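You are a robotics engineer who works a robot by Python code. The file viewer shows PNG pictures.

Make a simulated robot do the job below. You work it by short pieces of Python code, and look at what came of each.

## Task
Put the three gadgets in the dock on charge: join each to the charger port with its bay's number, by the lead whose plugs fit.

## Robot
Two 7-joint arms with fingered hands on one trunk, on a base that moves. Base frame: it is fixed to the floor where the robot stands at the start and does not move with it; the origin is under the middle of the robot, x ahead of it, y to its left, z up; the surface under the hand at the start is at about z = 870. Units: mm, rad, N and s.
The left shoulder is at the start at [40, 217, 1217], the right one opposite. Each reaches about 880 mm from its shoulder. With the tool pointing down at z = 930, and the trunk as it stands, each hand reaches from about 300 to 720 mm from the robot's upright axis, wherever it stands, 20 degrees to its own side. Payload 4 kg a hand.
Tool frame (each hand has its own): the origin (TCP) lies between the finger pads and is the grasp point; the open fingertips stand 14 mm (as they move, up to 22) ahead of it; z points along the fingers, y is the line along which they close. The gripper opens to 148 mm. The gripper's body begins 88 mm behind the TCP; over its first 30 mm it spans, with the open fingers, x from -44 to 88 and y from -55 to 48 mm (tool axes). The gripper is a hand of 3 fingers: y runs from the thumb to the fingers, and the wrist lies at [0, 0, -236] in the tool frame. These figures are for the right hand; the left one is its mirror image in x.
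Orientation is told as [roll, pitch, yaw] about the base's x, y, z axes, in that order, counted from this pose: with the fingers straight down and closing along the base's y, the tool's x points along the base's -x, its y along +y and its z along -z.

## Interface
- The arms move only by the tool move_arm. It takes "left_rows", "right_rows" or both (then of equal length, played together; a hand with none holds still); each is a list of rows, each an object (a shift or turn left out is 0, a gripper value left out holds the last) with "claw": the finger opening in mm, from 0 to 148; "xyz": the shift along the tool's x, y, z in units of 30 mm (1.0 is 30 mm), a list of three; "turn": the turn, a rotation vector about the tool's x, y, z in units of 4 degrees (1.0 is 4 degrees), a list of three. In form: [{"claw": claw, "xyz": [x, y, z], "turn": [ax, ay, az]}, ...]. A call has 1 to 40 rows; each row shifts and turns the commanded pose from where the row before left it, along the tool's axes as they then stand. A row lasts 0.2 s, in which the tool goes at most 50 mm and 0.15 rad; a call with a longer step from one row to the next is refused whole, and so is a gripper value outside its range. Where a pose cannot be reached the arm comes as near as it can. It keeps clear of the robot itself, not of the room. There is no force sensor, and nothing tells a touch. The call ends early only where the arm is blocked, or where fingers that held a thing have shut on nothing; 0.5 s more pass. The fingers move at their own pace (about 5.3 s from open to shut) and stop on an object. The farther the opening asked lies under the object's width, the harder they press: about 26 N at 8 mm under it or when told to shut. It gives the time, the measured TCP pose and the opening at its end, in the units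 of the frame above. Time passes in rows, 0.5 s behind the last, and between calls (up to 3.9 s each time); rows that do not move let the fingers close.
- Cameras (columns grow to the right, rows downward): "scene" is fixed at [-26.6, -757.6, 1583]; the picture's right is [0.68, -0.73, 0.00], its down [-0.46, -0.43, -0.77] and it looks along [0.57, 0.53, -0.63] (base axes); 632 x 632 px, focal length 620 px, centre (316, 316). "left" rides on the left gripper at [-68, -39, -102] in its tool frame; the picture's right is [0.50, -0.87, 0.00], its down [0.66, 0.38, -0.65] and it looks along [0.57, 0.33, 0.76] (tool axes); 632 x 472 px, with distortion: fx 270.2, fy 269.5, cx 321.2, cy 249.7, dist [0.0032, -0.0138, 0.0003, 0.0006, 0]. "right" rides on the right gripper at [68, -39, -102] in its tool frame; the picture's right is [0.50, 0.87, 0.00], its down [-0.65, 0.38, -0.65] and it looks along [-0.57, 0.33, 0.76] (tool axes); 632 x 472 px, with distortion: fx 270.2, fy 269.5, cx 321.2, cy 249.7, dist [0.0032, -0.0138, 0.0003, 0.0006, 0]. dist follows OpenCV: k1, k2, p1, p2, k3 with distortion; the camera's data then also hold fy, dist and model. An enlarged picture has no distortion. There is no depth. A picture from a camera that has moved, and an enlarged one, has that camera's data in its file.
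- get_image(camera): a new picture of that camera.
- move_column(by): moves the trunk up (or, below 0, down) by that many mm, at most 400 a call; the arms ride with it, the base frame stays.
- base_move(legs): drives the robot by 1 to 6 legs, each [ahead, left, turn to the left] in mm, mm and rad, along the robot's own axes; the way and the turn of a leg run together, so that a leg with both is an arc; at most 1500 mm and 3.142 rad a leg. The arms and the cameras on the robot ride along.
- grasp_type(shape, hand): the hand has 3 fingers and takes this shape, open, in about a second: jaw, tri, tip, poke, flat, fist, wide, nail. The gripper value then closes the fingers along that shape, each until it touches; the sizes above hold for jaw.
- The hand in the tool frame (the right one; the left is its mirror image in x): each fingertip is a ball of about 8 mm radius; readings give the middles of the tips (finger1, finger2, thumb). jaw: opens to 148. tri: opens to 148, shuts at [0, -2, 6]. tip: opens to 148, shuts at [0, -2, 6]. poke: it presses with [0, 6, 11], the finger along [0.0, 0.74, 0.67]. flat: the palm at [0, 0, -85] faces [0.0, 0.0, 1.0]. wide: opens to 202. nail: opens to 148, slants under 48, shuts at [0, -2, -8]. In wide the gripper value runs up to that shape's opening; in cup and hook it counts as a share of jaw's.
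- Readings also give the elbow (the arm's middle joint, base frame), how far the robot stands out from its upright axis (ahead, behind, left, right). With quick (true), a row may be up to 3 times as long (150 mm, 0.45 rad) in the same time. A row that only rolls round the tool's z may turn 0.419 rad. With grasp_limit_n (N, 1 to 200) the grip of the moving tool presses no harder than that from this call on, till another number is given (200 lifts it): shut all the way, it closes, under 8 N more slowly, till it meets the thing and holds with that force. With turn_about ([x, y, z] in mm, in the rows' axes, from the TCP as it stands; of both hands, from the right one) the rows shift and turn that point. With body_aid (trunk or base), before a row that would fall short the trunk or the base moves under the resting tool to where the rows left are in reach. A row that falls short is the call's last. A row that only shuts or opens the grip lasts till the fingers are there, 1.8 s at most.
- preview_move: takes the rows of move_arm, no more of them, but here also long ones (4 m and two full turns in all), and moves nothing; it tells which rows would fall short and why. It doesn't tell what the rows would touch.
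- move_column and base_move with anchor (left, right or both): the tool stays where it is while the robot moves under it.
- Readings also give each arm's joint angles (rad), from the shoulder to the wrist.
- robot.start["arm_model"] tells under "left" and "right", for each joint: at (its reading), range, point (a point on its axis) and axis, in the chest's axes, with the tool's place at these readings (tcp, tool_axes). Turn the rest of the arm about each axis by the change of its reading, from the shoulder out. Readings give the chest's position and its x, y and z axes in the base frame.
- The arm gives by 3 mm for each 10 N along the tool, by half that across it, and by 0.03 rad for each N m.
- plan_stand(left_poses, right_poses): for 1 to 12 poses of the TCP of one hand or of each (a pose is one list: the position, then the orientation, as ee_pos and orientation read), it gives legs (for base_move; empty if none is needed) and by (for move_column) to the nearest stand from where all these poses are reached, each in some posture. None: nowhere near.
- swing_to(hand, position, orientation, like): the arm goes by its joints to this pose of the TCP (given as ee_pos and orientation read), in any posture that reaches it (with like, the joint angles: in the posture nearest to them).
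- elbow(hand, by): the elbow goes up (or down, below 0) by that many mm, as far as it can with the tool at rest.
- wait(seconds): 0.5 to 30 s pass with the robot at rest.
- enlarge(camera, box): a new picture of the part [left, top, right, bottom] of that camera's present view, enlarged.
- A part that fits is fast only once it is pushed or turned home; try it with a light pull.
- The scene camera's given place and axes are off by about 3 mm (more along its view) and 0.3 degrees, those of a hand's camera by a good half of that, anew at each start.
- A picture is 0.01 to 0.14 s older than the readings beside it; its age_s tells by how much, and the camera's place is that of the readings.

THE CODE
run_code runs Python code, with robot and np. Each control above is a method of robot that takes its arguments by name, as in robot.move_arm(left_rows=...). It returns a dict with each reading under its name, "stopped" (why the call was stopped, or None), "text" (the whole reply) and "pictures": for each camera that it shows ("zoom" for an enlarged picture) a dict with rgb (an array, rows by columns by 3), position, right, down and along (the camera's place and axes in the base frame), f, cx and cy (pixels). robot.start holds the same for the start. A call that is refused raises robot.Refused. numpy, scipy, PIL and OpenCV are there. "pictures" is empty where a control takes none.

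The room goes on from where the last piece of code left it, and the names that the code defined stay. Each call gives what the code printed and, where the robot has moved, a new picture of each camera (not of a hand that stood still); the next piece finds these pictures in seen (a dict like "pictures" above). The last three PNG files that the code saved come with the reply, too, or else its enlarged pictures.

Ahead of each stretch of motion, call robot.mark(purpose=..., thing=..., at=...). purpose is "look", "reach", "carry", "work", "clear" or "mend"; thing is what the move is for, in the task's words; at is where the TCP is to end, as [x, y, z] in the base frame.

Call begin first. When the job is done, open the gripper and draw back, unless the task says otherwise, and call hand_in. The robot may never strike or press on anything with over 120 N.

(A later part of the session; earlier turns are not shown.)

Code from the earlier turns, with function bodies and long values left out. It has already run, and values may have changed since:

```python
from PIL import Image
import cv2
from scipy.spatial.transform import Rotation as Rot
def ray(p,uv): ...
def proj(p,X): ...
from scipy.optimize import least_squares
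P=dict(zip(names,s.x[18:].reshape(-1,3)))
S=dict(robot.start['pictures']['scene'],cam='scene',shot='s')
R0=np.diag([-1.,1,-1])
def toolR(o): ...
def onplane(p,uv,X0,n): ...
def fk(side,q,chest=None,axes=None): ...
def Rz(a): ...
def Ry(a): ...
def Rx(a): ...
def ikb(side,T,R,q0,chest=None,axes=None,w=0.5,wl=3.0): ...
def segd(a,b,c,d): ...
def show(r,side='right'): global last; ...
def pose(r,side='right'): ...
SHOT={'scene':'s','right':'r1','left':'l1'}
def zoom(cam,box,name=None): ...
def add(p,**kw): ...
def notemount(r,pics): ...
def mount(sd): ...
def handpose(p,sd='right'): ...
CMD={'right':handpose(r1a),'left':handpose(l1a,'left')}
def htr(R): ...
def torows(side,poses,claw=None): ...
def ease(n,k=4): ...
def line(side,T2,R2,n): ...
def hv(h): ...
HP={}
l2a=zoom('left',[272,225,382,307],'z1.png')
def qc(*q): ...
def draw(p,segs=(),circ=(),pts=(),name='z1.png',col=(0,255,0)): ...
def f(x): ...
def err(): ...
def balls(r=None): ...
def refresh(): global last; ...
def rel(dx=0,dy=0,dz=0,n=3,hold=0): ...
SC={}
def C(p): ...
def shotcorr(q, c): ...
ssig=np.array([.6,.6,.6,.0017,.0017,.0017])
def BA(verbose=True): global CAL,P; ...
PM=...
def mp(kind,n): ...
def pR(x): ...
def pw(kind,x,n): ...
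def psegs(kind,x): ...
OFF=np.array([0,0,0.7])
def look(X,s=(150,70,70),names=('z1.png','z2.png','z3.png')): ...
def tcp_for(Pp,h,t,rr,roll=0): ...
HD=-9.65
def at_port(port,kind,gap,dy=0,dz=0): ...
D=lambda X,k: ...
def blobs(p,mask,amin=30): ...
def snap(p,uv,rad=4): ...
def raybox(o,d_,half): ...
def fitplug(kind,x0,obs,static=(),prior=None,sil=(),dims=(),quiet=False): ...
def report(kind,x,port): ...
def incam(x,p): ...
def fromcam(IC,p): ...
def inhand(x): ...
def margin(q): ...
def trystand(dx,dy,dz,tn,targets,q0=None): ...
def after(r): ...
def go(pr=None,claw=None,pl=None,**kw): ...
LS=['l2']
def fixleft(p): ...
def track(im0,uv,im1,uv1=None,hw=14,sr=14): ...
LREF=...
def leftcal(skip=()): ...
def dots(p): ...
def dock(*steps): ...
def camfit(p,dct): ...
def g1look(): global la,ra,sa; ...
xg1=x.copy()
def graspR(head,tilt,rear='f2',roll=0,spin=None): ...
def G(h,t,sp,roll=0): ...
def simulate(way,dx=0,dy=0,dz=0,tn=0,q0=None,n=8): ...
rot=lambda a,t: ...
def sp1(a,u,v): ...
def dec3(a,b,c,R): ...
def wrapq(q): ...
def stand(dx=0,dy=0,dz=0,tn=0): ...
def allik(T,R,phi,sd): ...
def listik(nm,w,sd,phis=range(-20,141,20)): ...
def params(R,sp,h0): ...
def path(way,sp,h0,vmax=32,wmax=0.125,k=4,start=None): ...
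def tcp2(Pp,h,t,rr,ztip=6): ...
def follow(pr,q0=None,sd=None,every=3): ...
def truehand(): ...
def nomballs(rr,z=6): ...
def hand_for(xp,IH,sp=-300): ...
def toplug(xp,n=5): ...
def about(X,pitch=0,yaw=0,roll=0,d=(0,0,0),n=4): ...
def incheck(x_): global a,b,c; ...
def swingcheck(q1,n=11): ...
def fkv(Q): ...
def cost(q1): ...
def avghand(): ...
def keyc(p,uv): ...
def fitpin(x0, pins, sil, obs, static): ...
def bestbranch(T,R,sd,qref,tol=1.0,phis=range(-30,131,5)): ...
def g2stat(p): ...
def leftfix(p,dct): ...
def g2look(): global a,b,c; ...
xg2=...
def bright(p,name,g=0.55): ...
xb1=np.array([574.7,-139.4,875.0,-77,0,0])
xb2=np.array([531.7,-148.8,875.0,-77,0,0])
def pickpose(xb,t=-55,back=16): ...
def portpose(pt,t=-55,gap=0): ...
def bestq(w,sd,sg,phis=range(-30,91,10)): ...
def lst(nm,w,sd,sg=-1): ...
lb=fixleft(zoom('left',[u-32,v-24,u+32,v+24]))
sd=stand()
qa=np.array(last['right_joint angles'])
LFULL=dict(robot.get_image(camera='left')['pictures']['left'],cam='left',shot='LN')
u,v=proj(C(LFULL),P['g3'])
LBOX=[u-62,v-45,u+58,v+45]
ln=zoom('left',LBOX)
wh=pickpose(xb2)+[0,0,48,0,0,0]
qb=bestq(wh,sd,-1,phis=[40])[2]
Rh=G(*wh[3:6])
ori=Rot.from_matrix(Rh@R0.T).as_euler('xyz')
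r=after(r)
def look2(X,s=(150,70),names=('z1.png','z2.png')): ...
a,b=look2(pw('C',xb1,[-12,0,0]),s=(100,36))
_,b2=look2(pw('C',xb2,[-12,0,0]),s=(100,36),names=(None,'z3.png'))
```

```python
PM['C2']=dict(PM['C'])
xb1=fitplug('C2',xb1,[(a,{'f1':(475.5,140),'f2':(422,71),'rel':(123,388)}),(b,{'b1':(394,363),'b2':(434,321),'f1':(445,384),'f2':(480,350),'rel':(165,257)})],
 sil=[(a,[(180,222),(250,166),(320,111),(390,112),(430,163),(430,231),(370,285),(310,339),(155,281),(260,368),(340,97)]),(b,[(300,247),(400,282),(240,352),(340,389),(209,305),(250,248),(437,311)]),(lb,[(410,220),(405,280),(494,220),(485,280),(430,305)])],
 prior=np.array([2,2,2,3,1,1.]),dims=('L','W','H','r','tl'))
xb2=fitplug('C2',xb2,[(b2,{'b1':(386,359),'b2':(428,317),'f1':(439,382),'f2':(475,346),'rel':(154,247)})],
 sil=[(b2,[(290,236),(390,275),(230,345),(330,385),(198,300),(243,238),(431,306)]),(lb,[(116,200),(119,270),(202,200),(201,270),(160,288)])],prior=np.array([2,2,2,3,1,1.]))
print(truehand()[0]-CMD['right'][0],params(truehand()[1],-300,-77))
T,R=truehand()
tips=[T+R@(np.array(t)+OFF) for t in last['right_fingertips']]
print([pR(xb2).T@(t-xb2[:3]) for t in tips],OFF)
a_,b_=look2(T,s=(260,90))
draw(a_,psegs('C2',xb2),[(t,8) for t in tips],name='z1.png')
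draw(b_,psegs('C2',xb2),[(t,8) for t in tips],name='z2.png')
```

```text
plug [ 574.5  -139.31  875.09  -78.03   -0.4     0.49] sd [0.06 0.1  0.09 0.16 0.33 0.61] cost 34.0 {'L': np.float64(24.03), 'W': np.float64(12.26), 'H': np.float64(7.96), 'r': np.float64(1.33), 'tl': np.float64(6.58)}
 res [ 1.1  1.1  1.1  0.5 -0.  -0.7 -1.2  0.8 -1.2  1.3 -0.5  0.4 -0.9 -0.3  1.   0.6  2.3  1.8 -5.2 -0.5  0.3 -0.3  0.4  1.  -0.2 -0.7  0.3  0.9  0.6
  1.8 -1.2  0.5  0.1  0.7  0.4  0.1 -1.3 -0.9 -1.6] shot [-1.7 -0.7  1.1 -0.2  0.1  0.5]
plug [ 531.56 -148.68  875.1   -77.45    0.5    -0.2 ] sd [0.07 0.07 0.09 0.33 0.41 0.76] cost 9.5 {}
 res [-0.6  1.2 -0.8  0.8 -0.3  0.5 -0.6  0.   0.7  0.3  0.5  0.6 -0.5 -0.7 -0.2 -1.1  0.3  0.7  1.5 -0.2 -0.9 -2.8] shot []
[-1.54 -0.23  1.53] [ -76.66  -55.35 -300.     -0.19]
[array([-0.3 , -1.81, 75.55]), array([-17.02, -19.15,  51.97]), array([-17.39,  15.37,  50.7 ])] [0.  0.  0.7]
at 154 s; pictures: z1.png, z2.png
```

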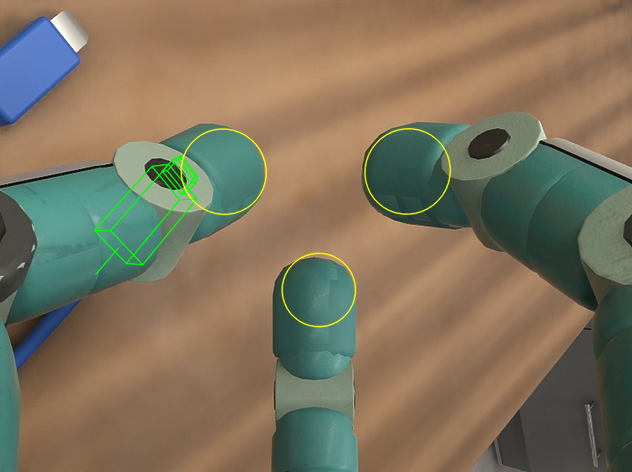

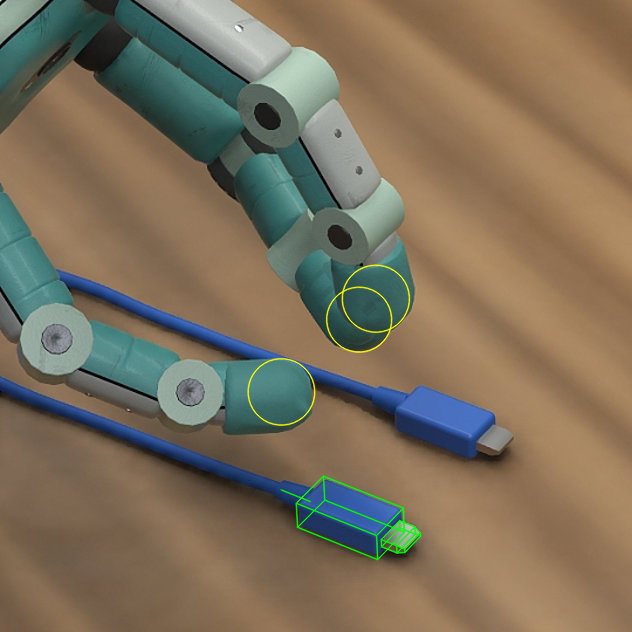

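```python
T,R=CMD['right'];hh=xb2[3];R2=G(-77.6,-55,-300)
Tg=T+hv(hh)*(-1.0)+hv(hh+90)*1.7+[0,0,-50.2]
robot.mark(purpose='reach',thing='nearer plug of the blue lead',at=Tg.round(1).tolist())
pr=line('right',Tg+[0,0,2.2],R2,7)
pr+= [(Tg+[0,0,1.4],R2),(Tg+[0,0,0.6],R2),(Tg,R2),(Tg,R2),(Tg,R2)]
r=go(pr,[24]*7+[10]*5,grasp_limit_n=5)
a,b=look2(pw('C2',xb2,[-10,0,0]),s=(150,50))
T,R=avghand()
tips=[T+R@(np.array(t)+OFF) for t in last['right_fingertips']]
print([pR(xb2).T@(t-xb2[:3]) for t in tips],last['chest axes'][2])
for n in ['b1','b2','f1','f2','rel']: print(n,[proj(C(p_),pw('C2',xb2,n)).round() for p_ in (a,b)])
```

```text
stopped None t 157.8
  ee_pos [530.9, -131.3, 887.9]
  orientation [0.627, 0.788, 2.586]
  opening 13.0
  fingertips [[7.5, 4.6, 3.5], [-11.4, 8.7, 4.5], [0.0, -12.8, 4.9]]
  joint angles [-0.798, 2.295, 0.047, 2.145, 1.957, -1.861, -1.655]
  elbow [443.8, -96.4, 1256.5]
 cmd [ 529.37 -131.13  886.7 ] [ -5.92 -24.18 -51.04] cam-based [ 528.44 -129.97  886.74] [ -5.5  -24.14 -51.28] err [-0.93  1.16  0.04]
[array([-9.7 ,  1.82, 16.97]), array([-16.91, -11.19,   4.57]), array([-17.14,  13.13,   3.63])] [0.0045, 0.0011, 1.0]
b1 [array([380., 203.]), array([358., 352.])]
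b2 [array([348., 153.]), array([390., 318.])]
f1 [array([399., 165.]), array([400., 369.])]
f2 [array([372., 122.]), array([428., 340.])]
rel [array([216., 380.]), array([177., 262.])]
at 158 s; pictures: scene, right, z1.png, z2.png
```

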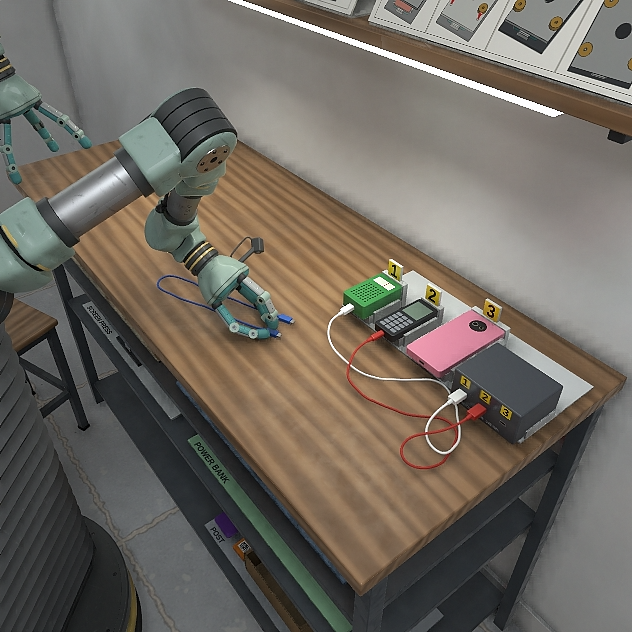

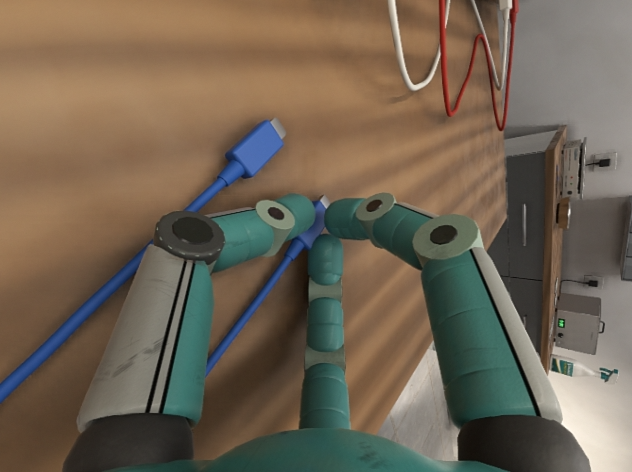

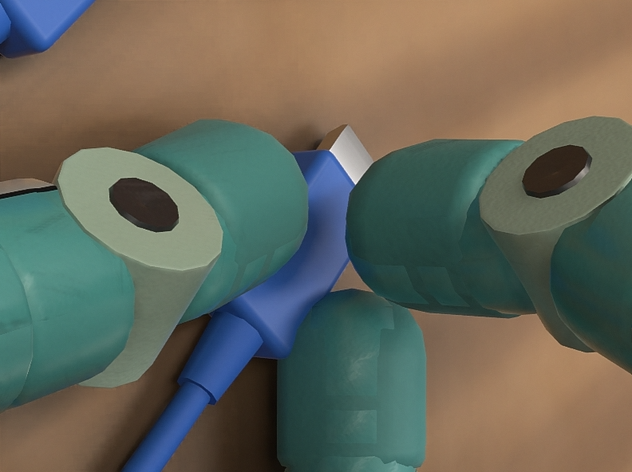

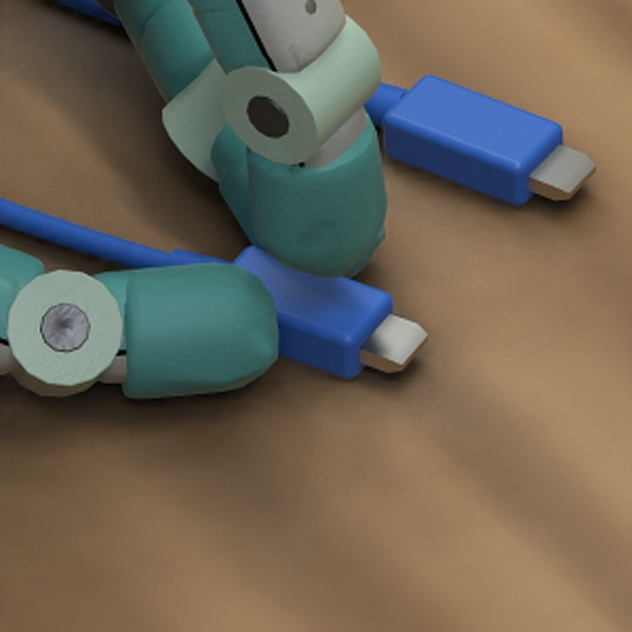

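```python
x=fitplug('C2',xb2,[(a,{'f2':(347,124),'rel':(197,392)}),(b,{'b1':(359,349),'b2':(390,315),'f1':(402,366),'f2':(428,337)})],
 sil=[(a,[(338,163),(350,180),(340,274),(310,153),(270,358),(295,343)]),(b,[(370,287),(300,363),(330,374),(391,305),(243,252)])],prior=np.array([2,2,2,4,4,6.]))
print(truehand()[0]-CMD['right'][0],params(truehand()[1],-300,-77))
T,R=truehand()
tips=[T+R@(np.array(t)+OFF) for t in last['right_fingertips']]
print([pR(x).T@(t-x[:3]) for t in tips])
draw(a,psegs('C2',x),[(t,8) for t in tips],name='z1.png')
draw(b,psegs('C2',x),[(t,8) for t in tips],name='z2.png')
u,v=proj(C(LFULL),pw('C2',x,'rear'));c=zoom('left',[u-28,v-21,u+28,v+21],'z3.png')
```

```text
plug [ 533.01 -147.03  873.74  -76.25   -0.07   -1.34] sd [0.3  0.33 0.38 0.4  0.45 1.14] cost 10.6 {}
 res [ 1.2  0.5 -1.6 -0.8 -0.7 -0.2 -0.3  0.2 -0.9 -0.7 -0.3 -0.5  0.   0.1  2.2  0.2  0.3 -2.   0.2  0.1 -0.3 -0.7  0.3] shot [ 0.7 -1.4 -0.   0.1 -0.   0.1]
[-0.51  0.3   0.03] [ -77.27  -55.19 -300.     -0.1 ]
[array([-8.24, -0.96, 17.81]), array([-15.84, -13.56,   5.22]), array([-15.58,  10.77,   4.79])]
at 158 s; pictures: z1.png, z2.png, z3.png
```

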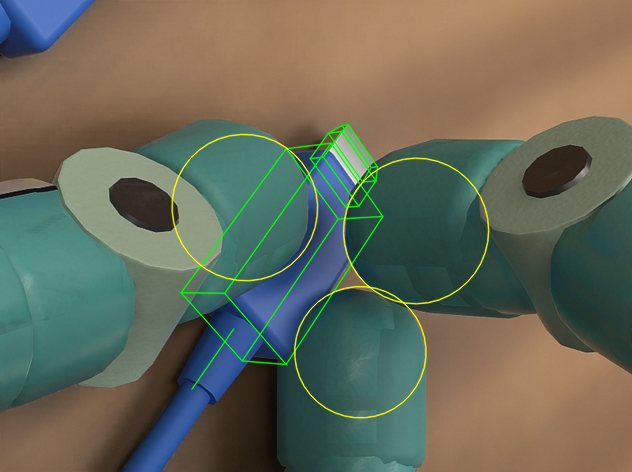

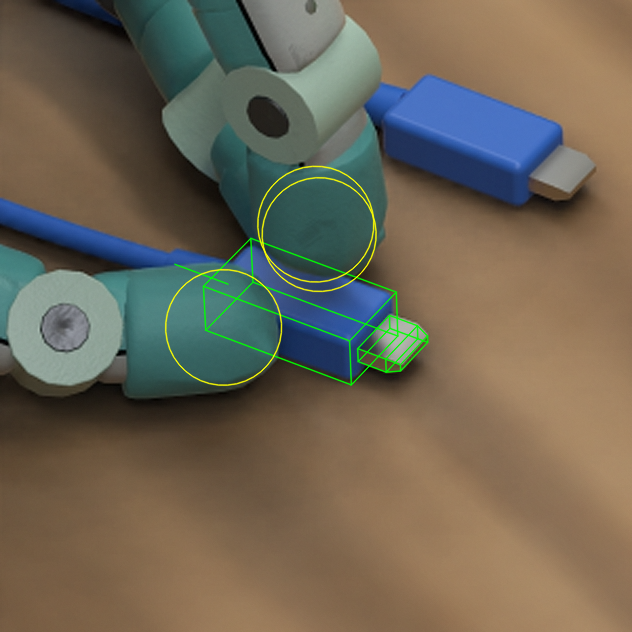

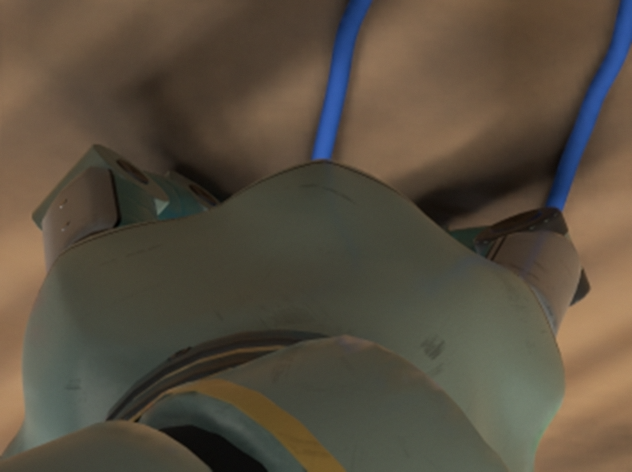

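```python
a2,_=look2(pw('C2',xb1,[-10,0,0]),s=(120,50),names=('z1.png',None))
for n in ('f1','f2','rel'): P['B1'+n]=pw('C2',xb1,n);print(n,proj(C(a2),P['B1'+n]))
draw(a2,psegs('C2',xb1),name='z2.png')
```

```text
f1 [460.24 161.45]
f2 [412.77  83.47]
rel [127.22 420.33]
at 158 s; pictures: z1.png, z2.png
```

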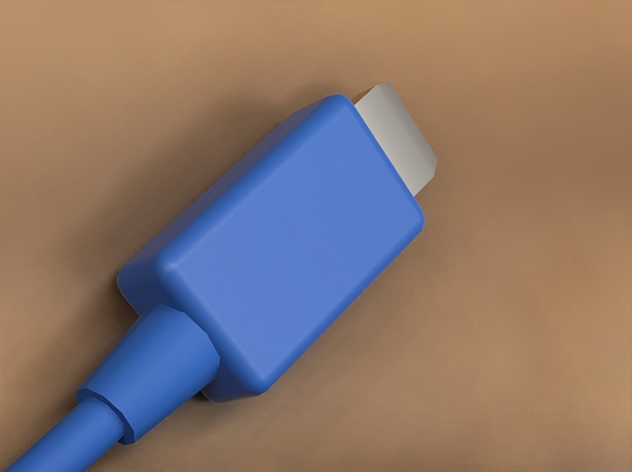

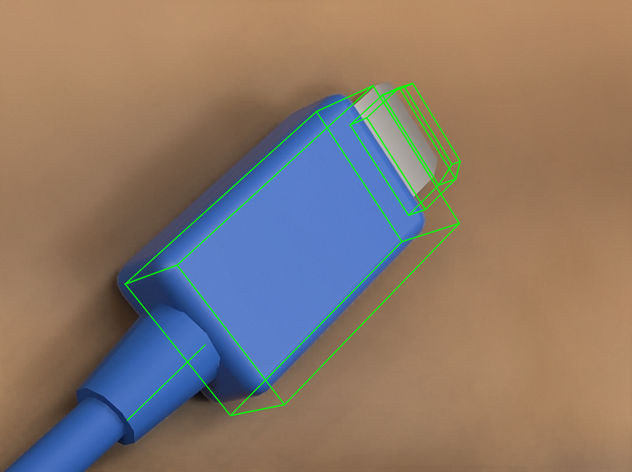

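```python
x=fitplug('C2',xb2,[(a,{'f2':(347,124),'rel':(197,392)}),(b,{'b1':(359,349),'b2':(390,315),'f1':(402,366),'f2':(428,337)})],static=[(a2,{'B1f1':(438,160),'B1f2':(389,83),'B1rel':(104,417)})],
 sil=[(a,[(338,163),(350,180),(340,274),(310,153),(270,358),(295,343)]),(b,[(370,287),(300,363),(330,374),(391,305),(243,252)])],prior=np.array([2,2,0.3,4,4,6.]))
print(truehand()[0]-CMD['right'][0],params(truehand()[1],-300,-77))
T,R=truehand()
tips=[T+R@(np.array(t)+OFF) for t in last['right_fingertips']]
print([pR(x).T@(t-x[:3]) for t in tips])
EW=truehand()[0]-CMD['right'][0];IH=inhand(x);IC=incam(x,a);print(IH[0])
EW=np.array([-0.5,1.0,1.5]);wf=hand_for(at_port('g3','C2',13,0,1.0),IH);print(wf)
T,R=CMD['right']
lift=[(T+[0,0,z_],R) for z_ in (2,6,11,15,17)]
for via in ([535,-215,945,-60,-55,-300],):
    pr=path([via,[555,-350,940,-18,-55,-300],wf],-300,-77,vmax=16,wmax=0.11,start=lift[-1]);print(len(pr))
    print(robot.preview_move(right_rows=torows('right',lift+pr))['text'])
```

```text
plug [ 532.05 -148.1   875.02  -76.04   -0.36   -1.19] sd [0.08 0.08 0.09 0.38 0.43 1.07] cost 18.5 {}
 res [ 1.3  0.6 -1.4 -0.9 -0.7 -0.3 -0.3  0.  -0.7 -0.9 -0.2 -0.9  0.2  0.1  2.2  0.6  0.9 -2.1  0.  -0.1 -0.3 -0.6  0.3] shot [-0.6 -2.7  2.6 -0.5 -0.6 -0.3]
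[-1.31 -0.44  1.6 ] [ -77.3   -55.25 -300.     -0.07]
[array([-8.44, -0.67, 18.16]), array([-16.14, -13.26,   5.62]), array([-15.78,  11.07,   5.15])]
[-0.81 -0.86 21.55]
[ 586.84 -383.39  913.19  -11.21  -54.61 -300.      1.18]
21
every row is in reach
right fingertips at the last pose, as now bent (base frame): [[595.0, -386.0, 919.0], [585.0, -396.0, 905.0], [589.0, -372.0, 905.0]]
at 158 s; pictures: scene
```

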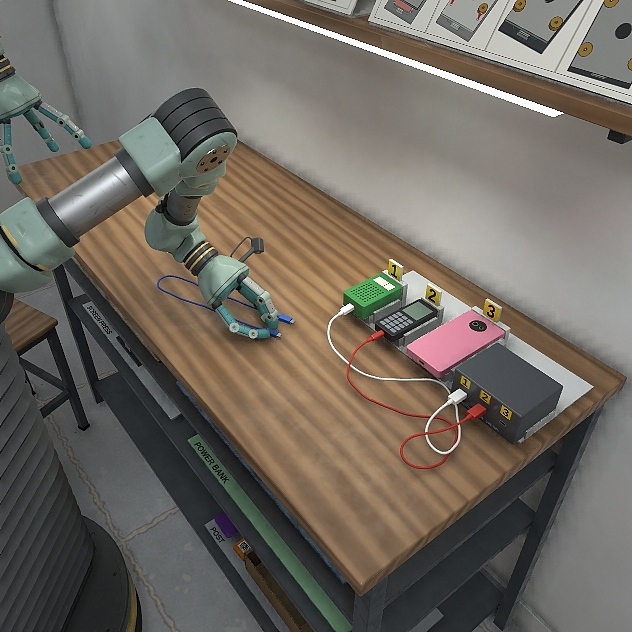

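```python
af=zoom('right',[140,160,400,354],'z1.png')
T,R=truehand()
def intool(p,uv,xpl):
    o,d=ray(C(p),uv);o=R.T@(o-T);d=R.T@d;return o+d*(xpl-o[0])/d[0]
# half width of the discs from finger2 (seen edge on)
for hw in (8,9,10):
    c1=intool(a,(144,205),hw);e1=intool(a,(221,243),hw);e2=intool(a,(58,172),hw)
    print(hw,c1,np.linalg.norm(e1-c1),np.linalg.norm(e2-c1),'centre world z',(T+R@(c1*[0,1,1]))[2])
_,bf=look2(pw('C2',x,[-35,-15,3]),s=(100,70),names=(None,'z2.png'))
```

```text
8 [  8.   -25.67 -14.12] 7.701065223557043 8.003075278082635 centre world z 885.778515882399
9 [  9.   -25.9  -15.61] 7.566465131532947 7.863196620048346 centre world z 886.5377272988503
10 [ 10.   -26.13 -17.11] 7.431865039508846 7.72331796201406 centre world z 887.2969387153016
at 158 s; pictures: z1.png, z2.png
```

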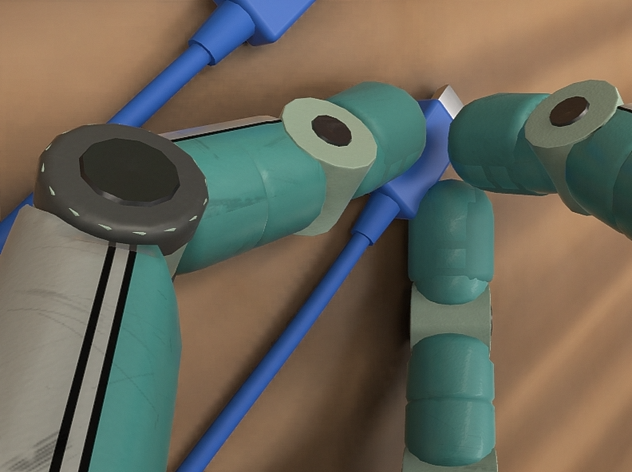

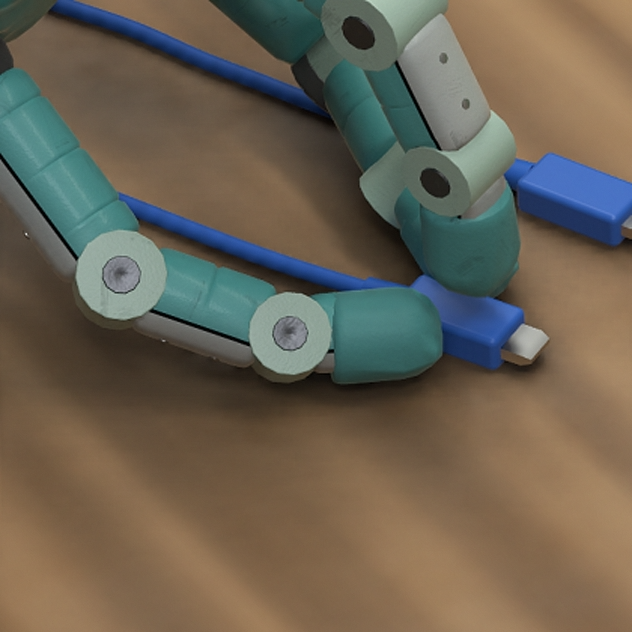

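```python
T,R=CMD['right'];Tg=T+hv(x[3])*(-0.6)+hv(x[3]+90)*0.6+[0,0,-1.6]
robot.mark(purpose='mend',thing='grip on the nearer plug of the blue lead',at=Tg.round(1).tolist())
pr=[(T+(Tg-T)*s_,R) for s_ in (0.1,0.4,0.7,1,1,1,1,1)]
r=go(pr,[18,18,18,10,10,10,10,10],grasp_limit_n=5)
a,b=look2(pw('C2',xb2,[-10,0,0]),s=(150,50))
a2,_=look2(pw('C2',xb1,[-10,0,0]),s=(120,50),names=('z3.png',None))
T,R=avghand()
tips=[T+R@(np.array(t)+OFF) for t in last['right_fingertips']]
print([pR(xb2).T@(t-xb2[:3]) for t in tips],last['chest axes'][2])
```

```text
stopped None t 160.2
  ee_pos [529.3, -130.4, 886.1]
  orientation [0.627, 0.79, 2.584]
  opening 16.2
  fingertips [[6.0, 3.9, 1.9], [-11.4, 8.6, 4.8], [0.3, -13.8, 4.2]]
  joint angles [-0.805, 2.295, 0.051, 2.142, 1.955, -1.859, -1.655]
  elbow [444.5, -94.9, 1255.0]
 cmd [ 529.81 -130.4   885.1 ] [ -5.92 -24.18 -51.04] cam-based [ 529.7  -130.91  885.73] [ -5.51 -24.11 -51.25] err [-0.11 -0.51  0.63]
[array([-11.96,   1.5 ,  15.1 ]), array([-16.7 , -11.27,   2.94]), array([-17.85,  13.98,   2.43])] [0.0044, 0.001, 1.0]
at 160 s; pictures: scene, right, z1.png, z2.png, z3.png
```

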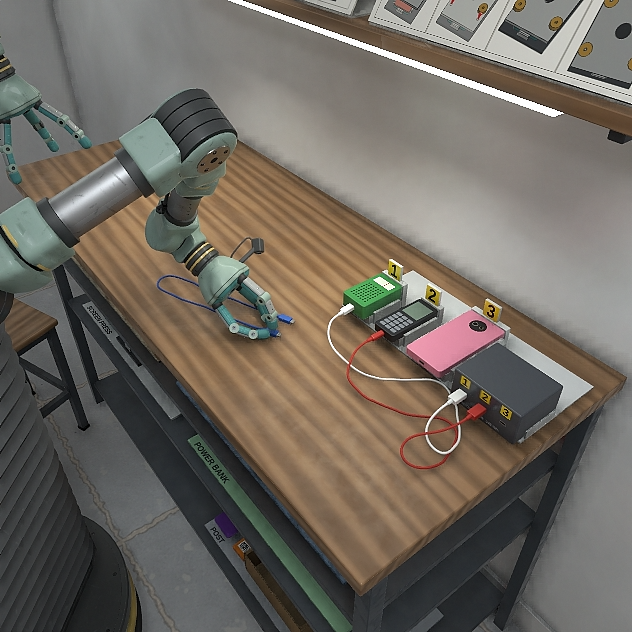

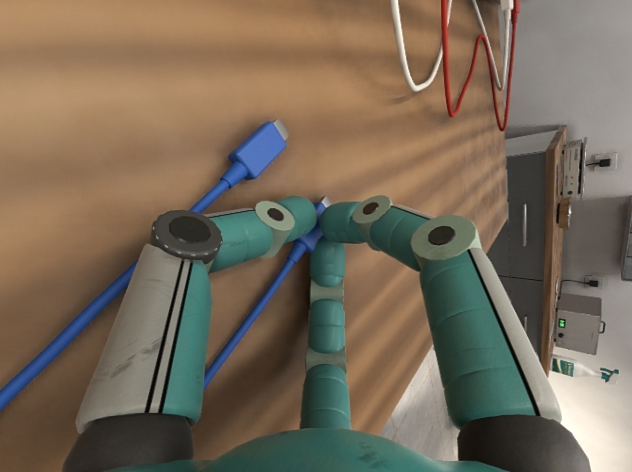

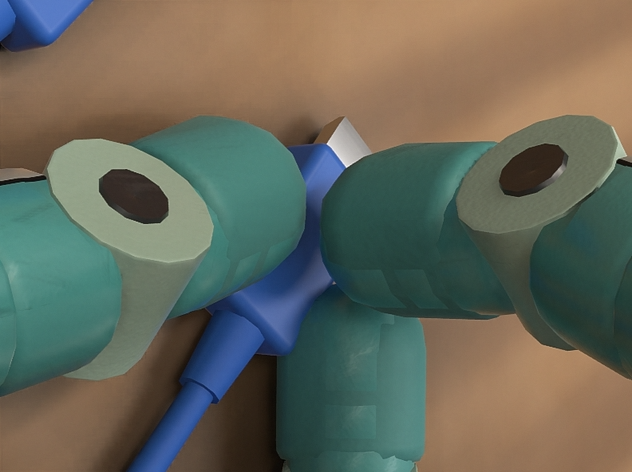

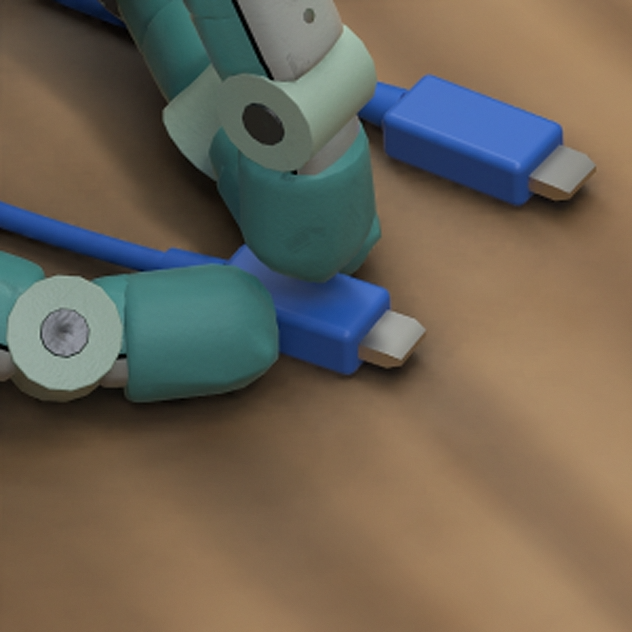

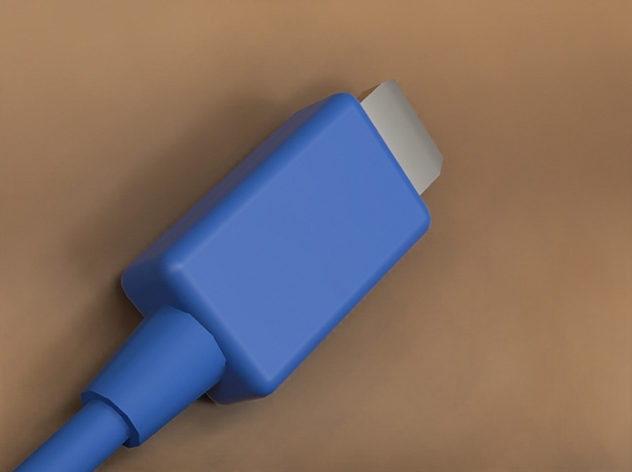

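```python
x=fitplug('C2',x,[(a,{'f2':(344,116),'rel':(200,391)}),(b,{'b1':(358,344),'b2':(388,310),'f1':(400,361),'f2':(426,332)})],static=[(a2,{'B1f1':(443,157),'B1f2':(393,79),'B1rel':(108,420)})],
 sil=[(a,[(335,155),(342,165),(310,145),(268,355),(295,338)]),(b,[(370,283),(300,360),(330,371),(389,301),(241,249)])],prior=np.array([2,2,1,4,4,6.]))
print(truehand()[0]-CMD['right'][0],params(truehand()[1],-300,-77))
EW=truehand()[0]-CMD['right'][0];IH=inhand(x);IC=incam(x,a);print(IH[0])
GRIPC=(CMD['right'][0].copy(),truehand()[0].copy(),x.copy())
EW=np.array([-0.5,1.0,1.5]);wf=hand_for(at_port('g3','C2',13,0,1.0),IH);print(wf)
T,R=CMD['right'];pp=params(R,-300,-77)
pr=path([np.r_[T+[0,-2,18],pp],[535,-215,945,-60,-55,-300],[555,-350,940,-18,-55,-300],wf],-300,-77,vmax=16,wmax=0.11);print(len(pr))
assert abs(wf[3]+11)<4 and abs(wf[4]+55)<4 and abs(wf[6])<6
robot.mark(purpose='carry',thing='plug of the blue lead to the pink phone in bay 3',at=wf[:3].round(1).tolist())
r=go(pr,10,grasp_limit_n=5)
a,b=look2(P['g3']-hv(HD)*16,s=(170,46))
lz=zoom('left',LBOX,'z3.png')
```

```text
plug [ 532.45 -147.36  875.08  -74.46    0.02   -0.86] sd [0.09 0.08 0.1  0.42 0.46 1.21] cost 10.2 {}
 res [ 0.7  0.1 -1.5 -0.5 -0.6  0.5 -0.5  0.3  0.2 -0.6  0.  -0.8  0.3  0.5 -0.3  0.6 -0.6 -0.1 -0.2 -0.6 -0.6 -0.4] shot [-1.3 -1.   2.1 -0.6 -0.4 -0.8]
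[-0.89 -1.08  1.9 ] [ -77.35  -55.23 -300.     -0.1 ]
[-0.36 -0.26 20.16]
[ 587.65 -382.68  911.73  -12.8   -54.97 -300.      0.86]
23
stopped None t 165.2
  ee_pos [587.3, -382.7, 911.9]
  orientation [0.608, 0.794, -2.582]
  opening 12.7
  fingertips [[7.2, 5.4, 3.9], [-11.6, 7.3, 6.0], [-0.2, -14.2, 5.2]]
  joint angles [0.74, 2.208, -1.667, 1.82, -0.34, -0.335, -2.578]
  elbow [198.0, -319.6, 1246.6]
 cmd [ 587.65 -382.68  911.73] [ 58.75 -24.98 -50.72] cam-based [ 588.2  -382.31  912.68] [ 58.83 -24.67 -50.7 ] err [0.55 0.37 0.95]
at 165 s; pictures: scene, right, z1.png, z2.png, z3.png
```

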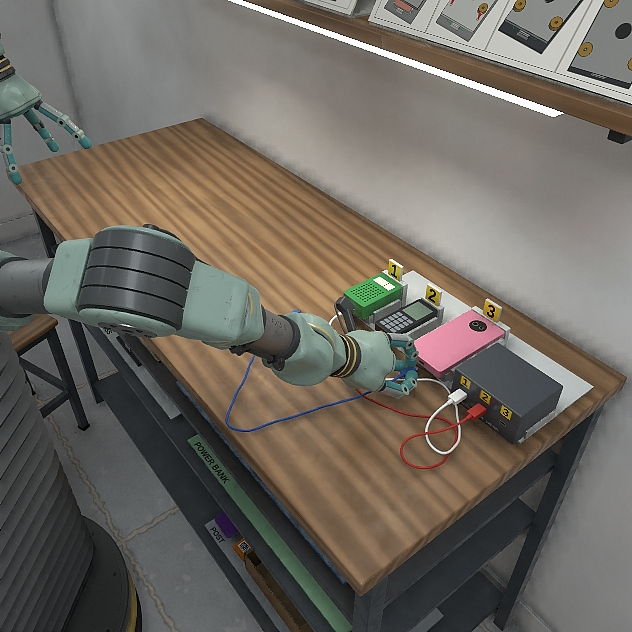

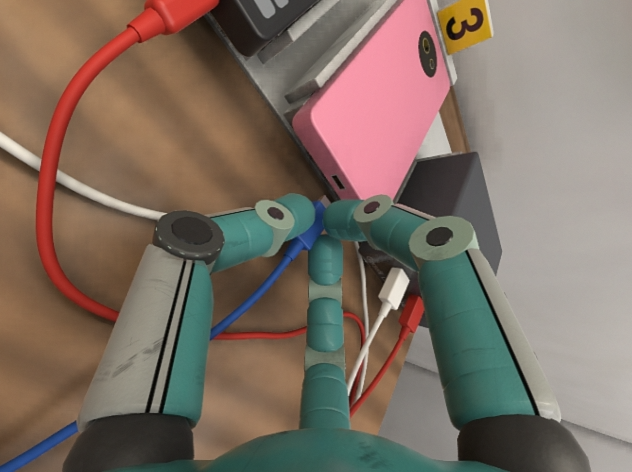

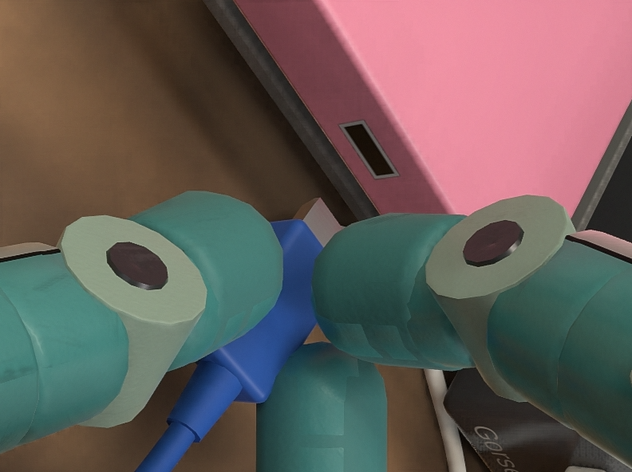

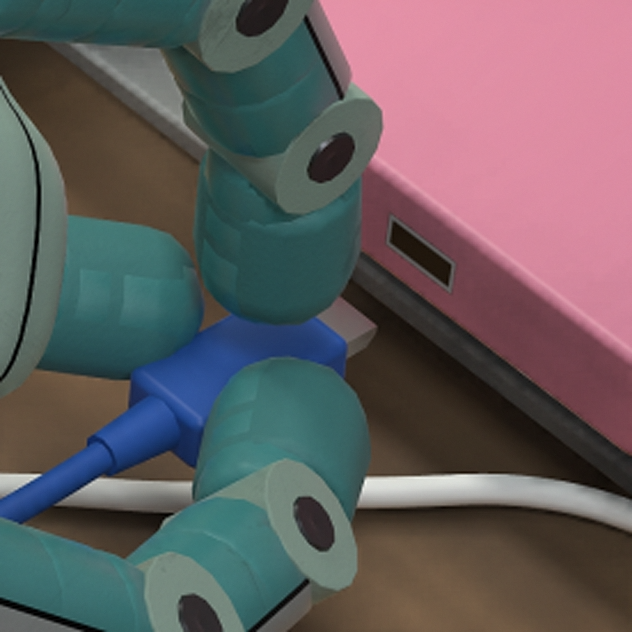

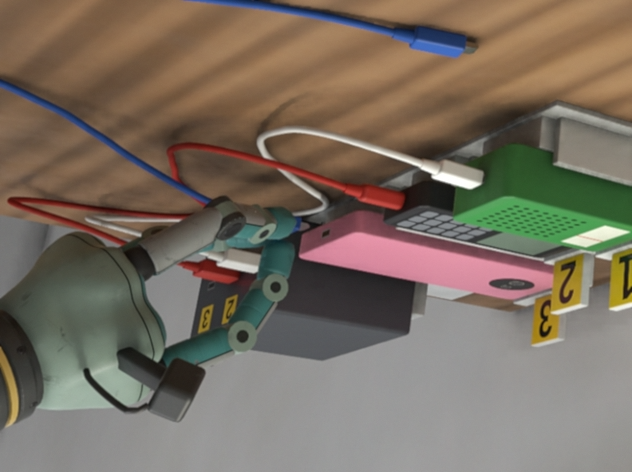

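```python
def cen(p,X,kind,hw=(11,19)):
    u,v=proj(C(p),X);u0,v0=int(u)-hw[0],int(v)-hw[1]
    im=cv2.resize(p['rgb'][v0:v0+2*hw[1],u0:u0+2*hw[0]],None,fx=8,fy=8,interpolation=cv2.INTER_CUBIC).astype(float)
    if kind=='lab': g_=im[...,0]-im[...,2];m=g_>0.5*(g_.max()+np.median(g_[:,:8]))
    else: g_=im[...,0];m=g_<0.5*(g_.min()+np.median(g_))
    if kind!='lab':
        n_,lb_=cv2.connectedComponents(m.astype(np.uint8));m=lb_==lb_[8*hw[1],8*hw[0]+4]
    hull=cv2.convexHull(np.argwhere(m)[:,::-1].astype(np.int32));M=cv2.moments(hull)
    return np.array([u0+(M['m10']/M['m00']+0.5)/8,v0+(M['m01']/M['m00']+0.5)/8])
ob={k:cen(ln,P[k],'lab') for k in ('lab1','lab2','lab3')};ob['g3']=cen(ln,P['g3'],'port',(8,8))
print({k:(v,proj(C(ln),P[k])) for k,v in ob.items()})
def f(c):
    SC['LN']=c*ssig*2;q=C(ln);return np.concatenate([c]+[(proj(q,P[n])-uv)/0.25 for n,uv in ob.items()])
s=least_squares(f,np.zeros(6));print(f(s.x))
l2a_old,LREF_old=l2a,LREF
l2a=ln;LS[0]='LN'
LREF={k:(proj(C(ln),X),X) for k,X in dict(lab1=P['lab1'],lab2=P['lab2'],lab3=P['lab3'],s2=LREF_old['s2'][1],s3=LREF_old['s3'][1],wall=LREF_old['wall'][1],w=pw('C',xg1,'rear'),rb=pw('B',xg2,'rear')).items()}
def leftcal(skip=()):
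    p=zoom('left',LBOX);base=SC[LS[0]].copy();LS[0]='L'+SHOT['left'];fixleft(p);ob=[]
    for n,(uv,X) in LREF.items():
        if n in skip: continue
        w,sc=track(l2a['rgb'],uv,p['rgb'])
        if sc>0.88: ob.append((n,w,X))
    def f(c):
        SC[LS[0]]=base+c*ssig*2;q=C(p);return np.concatenate([c]+[(proj(q,X)-w)/0.2 for n,w,X in ob])
    s=least_squares(f,np.zeros(6),loss='soft_l1');f(s.x);print('leftcal',[o[0] for o in ob],s.x,round(s.cost,1))
leftcal()
a,b,c=look(P['g3']-hv(HD)*16,s=(170,46,26))
xp=fromcam(IC,a);report('C2',xp,'g3')
for n in ['g3bl','g3br','g3tr','g3tl']: print(n,proj(C(a),P[n]),proj(C(b),P[n]),proj(C(c),P[n]))
for n in ['b1','b2','f1','f2','rel']: print(n,[proj(C(p_),pw('C2',xp,n)).round() for p_ in (a,b,c)])
bright(a,'z1.png',0.7);bright(b,'z2.png',0.7);bright(c,'z3.png',0.6)
```

```text
{'lab1': (array([255.02, 299.13]), array([254.69, 300.52])), 'lab2': (array([229.5 , 309.61]), array([229.17, 310.65])), 'lab3': (array([205.52, 319.01]), array([204.23, 320.58])), 'g3': (array([325.65, 233.57]), array([324.69, 234.57]))}
[ 0.13  0.12 -0.11 -0.43  0.57 -0.04  1.49  0.55  1.56 -1.12 -2.18  0.71 -0.87 -0.14]
leftcal ['lab2', 'lab3', 's2', 's3', 'wall', 'w', 'rb'] [-0.12 -0.23  0.39  0.13  0.19  0.06] 1.5
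tip-port (ahead,left,up) [-11.93  -0.52   0.32] yaw -0.16 pitch(down+) 0.35 roll -0.17
g3bl [337.42 132.42] [386.86 241.78] [391.73 235.34]
g3br [373.26 185.65] [451.02 291.01] [370.44 244.49]
g3tr [396.39 182.77] [455.34 262.39] [367.43 263.56]
g3tl [360.72 128.21] [390.96 213.2 ] [388.74 254.55]
b1 [array([334., 272.]), array([337., 332.]), array([296., 244.])]
b2 [array([302., 230.]), array([287., 292.]), array([312., 237.])]
f1 [array([349., 236.]), array([374., 309.]), array([323., 247.])]
f2 [array([323., 199.]), array([330., 275.]), array([338., 240.])]
rel [array([191., 440.]), array([103., 440.]), array([168., 208.])]
at 165 s; pictures: z1.png, z2.png, z3.png
```

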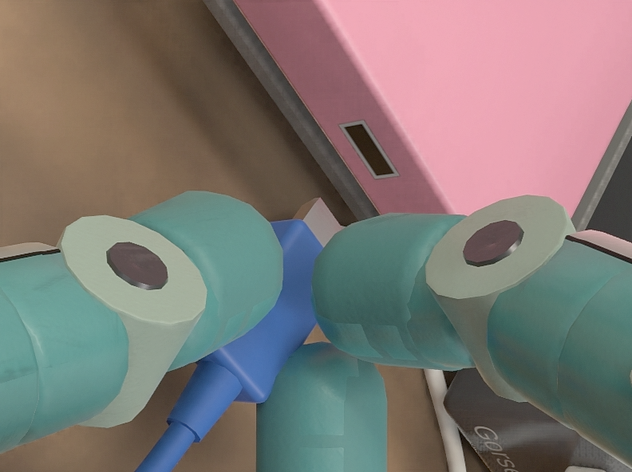

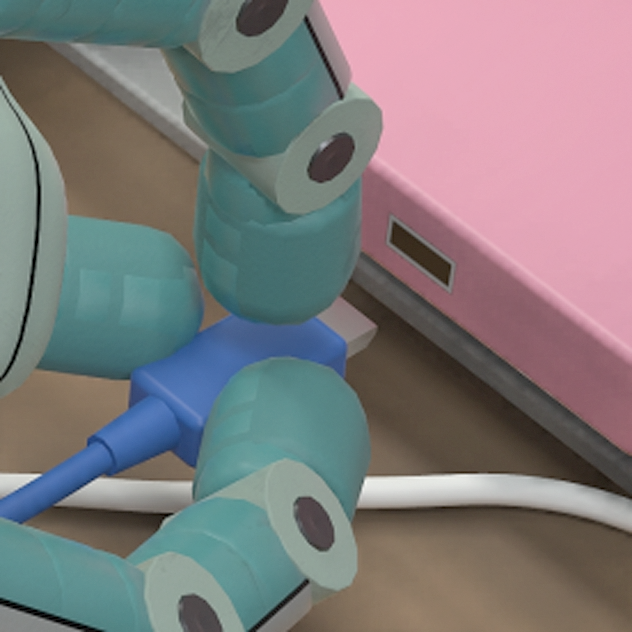

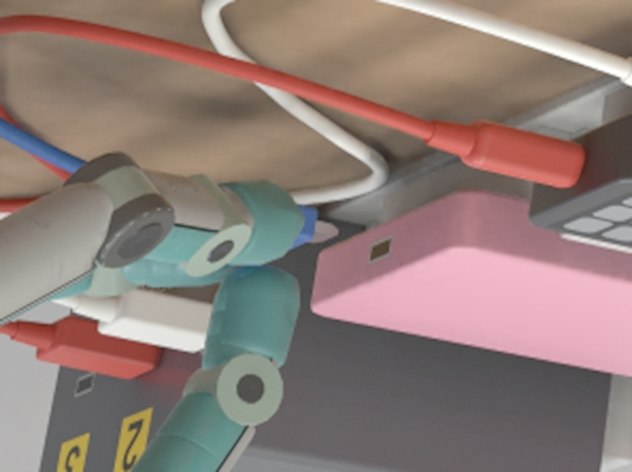

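```python
sg={'g3bl':(339,124),'g3br':(375,179),'g3tr':(399,176),'g3tl':(363,120)}
camfit(a,sg);xp=fromcam(IC,a);report('C2',xp,'g3')
x=fitplug('C2',xp,[(a,{'f2':(320,197),'rel':(184,430)}),(b,{'f1':(378,327),'rel':(102,455)}),(c,{'f2':(338,231)})],static=[(a,sg)],
  sil=[(a,[(311,231),(318,240),(288,220),(245,403),(270,388),(310,334)]),(b,[(160,360),(215,325),(330,329),(347,360),(131,392),(182,463)]),(c,[(308,206),(319,213)])],prior=np.array([2,2,2,4,4,6.]))
report('C2',x,'g3')
for p_,n in ((a,'z1.png'),(b,'z2.png'),(c,'z3.png')): draw(dict(p_,rgb=(255*(p_['rgb']/255.)**0.6).astype(np.uint8)),psegs('C2',x),name=n)
print(truehand()[0]-CMD['right'][0],last['chest axes'][2])
```

```text
camfit 4 2.1 [-0.62 -0.82 -0.72]
tip-port (ahead,left,up) [-12.41  -1.43  -0.41] yaw -0.15 pitch(down+) 0.36 roll -0.19
plug [ 603.99 -386.7   898.58  -11.1    -0.94   -2.22] sd [0.07 0.09 0.1  0.33 0.37 1.32] cost 15.9 {}
 res [-0.1  0.1 -0.7 -0.1  0.4 -1.   0.2  0.9 -0.1  1.5  0.2 -0.3  0.7 -0.2 -1.2  1.9 -2.7  1.7 -1.3 -0.6  0.5 -0.8 -0.7  0.2] shot [-1.8 -0.6 -0.4 -0.  -0.1  0.1]
tip-port (ahead,left,up) [-11.8   -1.61  -1.62] yaw -1.45 pitch(down+) -0.94 roll -2.22
[-0.54 -0.    0.71] [0.0039, -0.0006, 1.0]
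at 165 s; pictures: z1.png, z2.png, z3.png
```

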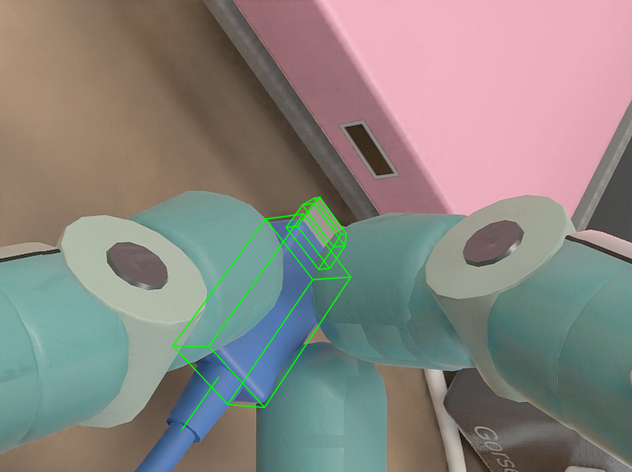

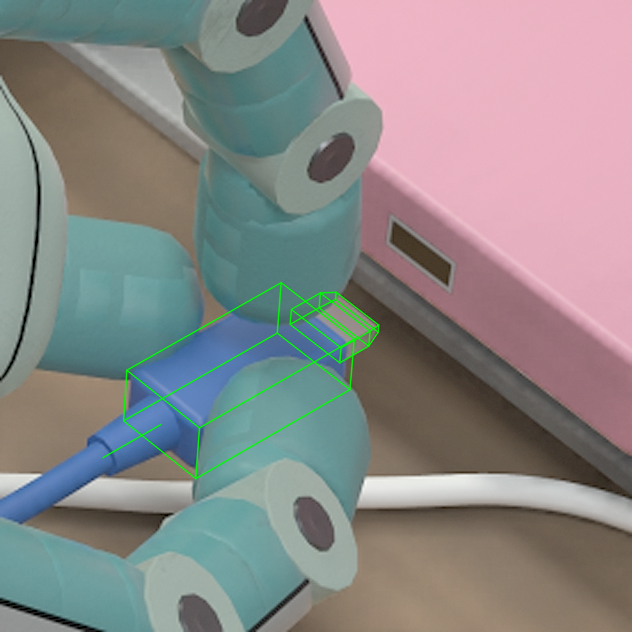

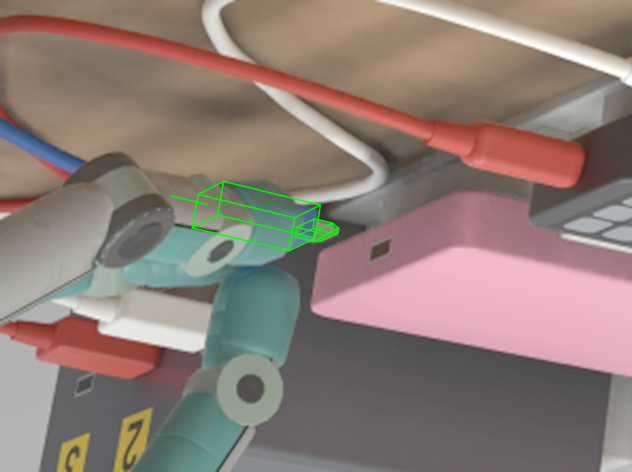

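```python
x_=x.copy();x_[5]=-1.2
IH=inhand(x_);IC=incam(x,a)
pr=toplug(at_port('g3','C2',1.8,0,0.0),5)
robot.mark(purpose='carry',thing='plug of the blue lead to the pink phone in bay 3',at=pr[-1][0].round(1).tolist())
r=go(pr,10,grasp_limit_n=5)
leftcal()
a,b,c=look(P['g3']-hv(HD)*12,s=(150,40,22))
xp=fromcam(IC,a);report('C2',xp,'g3')
for n in ['g3bl','g3br','g3tr','g3tl']: print(n,proj(C(a),P[n]),proj(C(b),P[n]),proj(C(c),P[n]))
for n in ['b1','b2','f1','f2','rel']: print(n,[proj(C(p_),pw('C2',xp,n)).round() for p_ in (a,b,c)])
bright(a,'z1.png',0.7);bright(b,'z2.png',0.7);bright(c,'z3.png',0.6)
```

```text
stopped None t 166.7
  ee_pos [597.1, -384.8, 914.2]
  orientation [0.566, 0.802, -2.591]
  opening 12.7
  fingertips [[7.2, 5.4, 3.9], [-11.6, 7.3, 6.0], [-0.2, -14.2, 5.2]]
  joint angles [0.771, 2.196, -1.655, 1.759, -0.391, -0.229, -2.587]
  elbow [200.6, -320.4, 1241.1]
 cmd [ 597.82 -383.71  913.77] [ 59.59 -25.78 -49.28] cam-based [ 598.2  -385.33  913.29] [ 59.7  -25.84 -49.38] err [ 0.38 -1.63 -0.48]
leftcal ['lab1', 'lab2', 'lab3', 's2', 's3', 'wall', 'w', 'rb'] [-0.43 -0.21 -0.23 -0.11 -0.24  0.02] 7.7
tip-port (ahead,left,up) [-0.57 -1.41 -1.1 ] yaw -0.04 pitch(down+) -0.21 roll -0.7
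g3bl [329.15 140.08] [365.84 262.25] [380.15 228.35]
g3br [373.11 201.11] [439.62 318.86] [358.85 237.49]
g3tr [398.57 198.6 ] [444.59 285.95] [355.85 256.57]
g3tl [354.62 135.99] [370.56 229.38] [377.18 247.56]
b1 [array([361., 241.]), array([394., 333.]), array([329., 242.])]
b2 [array([324., 193.]), array([335., 289.]), array([345., 234.])]
f1 [array([380., 202.]), array([436., 307.]), array([356., 244.])]
f2 [array([350., 160.]), array([385., 269.]), array([371., 238.])]
rel [array([193., 424.]), array([127., 459.]), array([204., 204.])]
at 167 s; pictures: scene, right, z1.png, z2.png, z3.png
```

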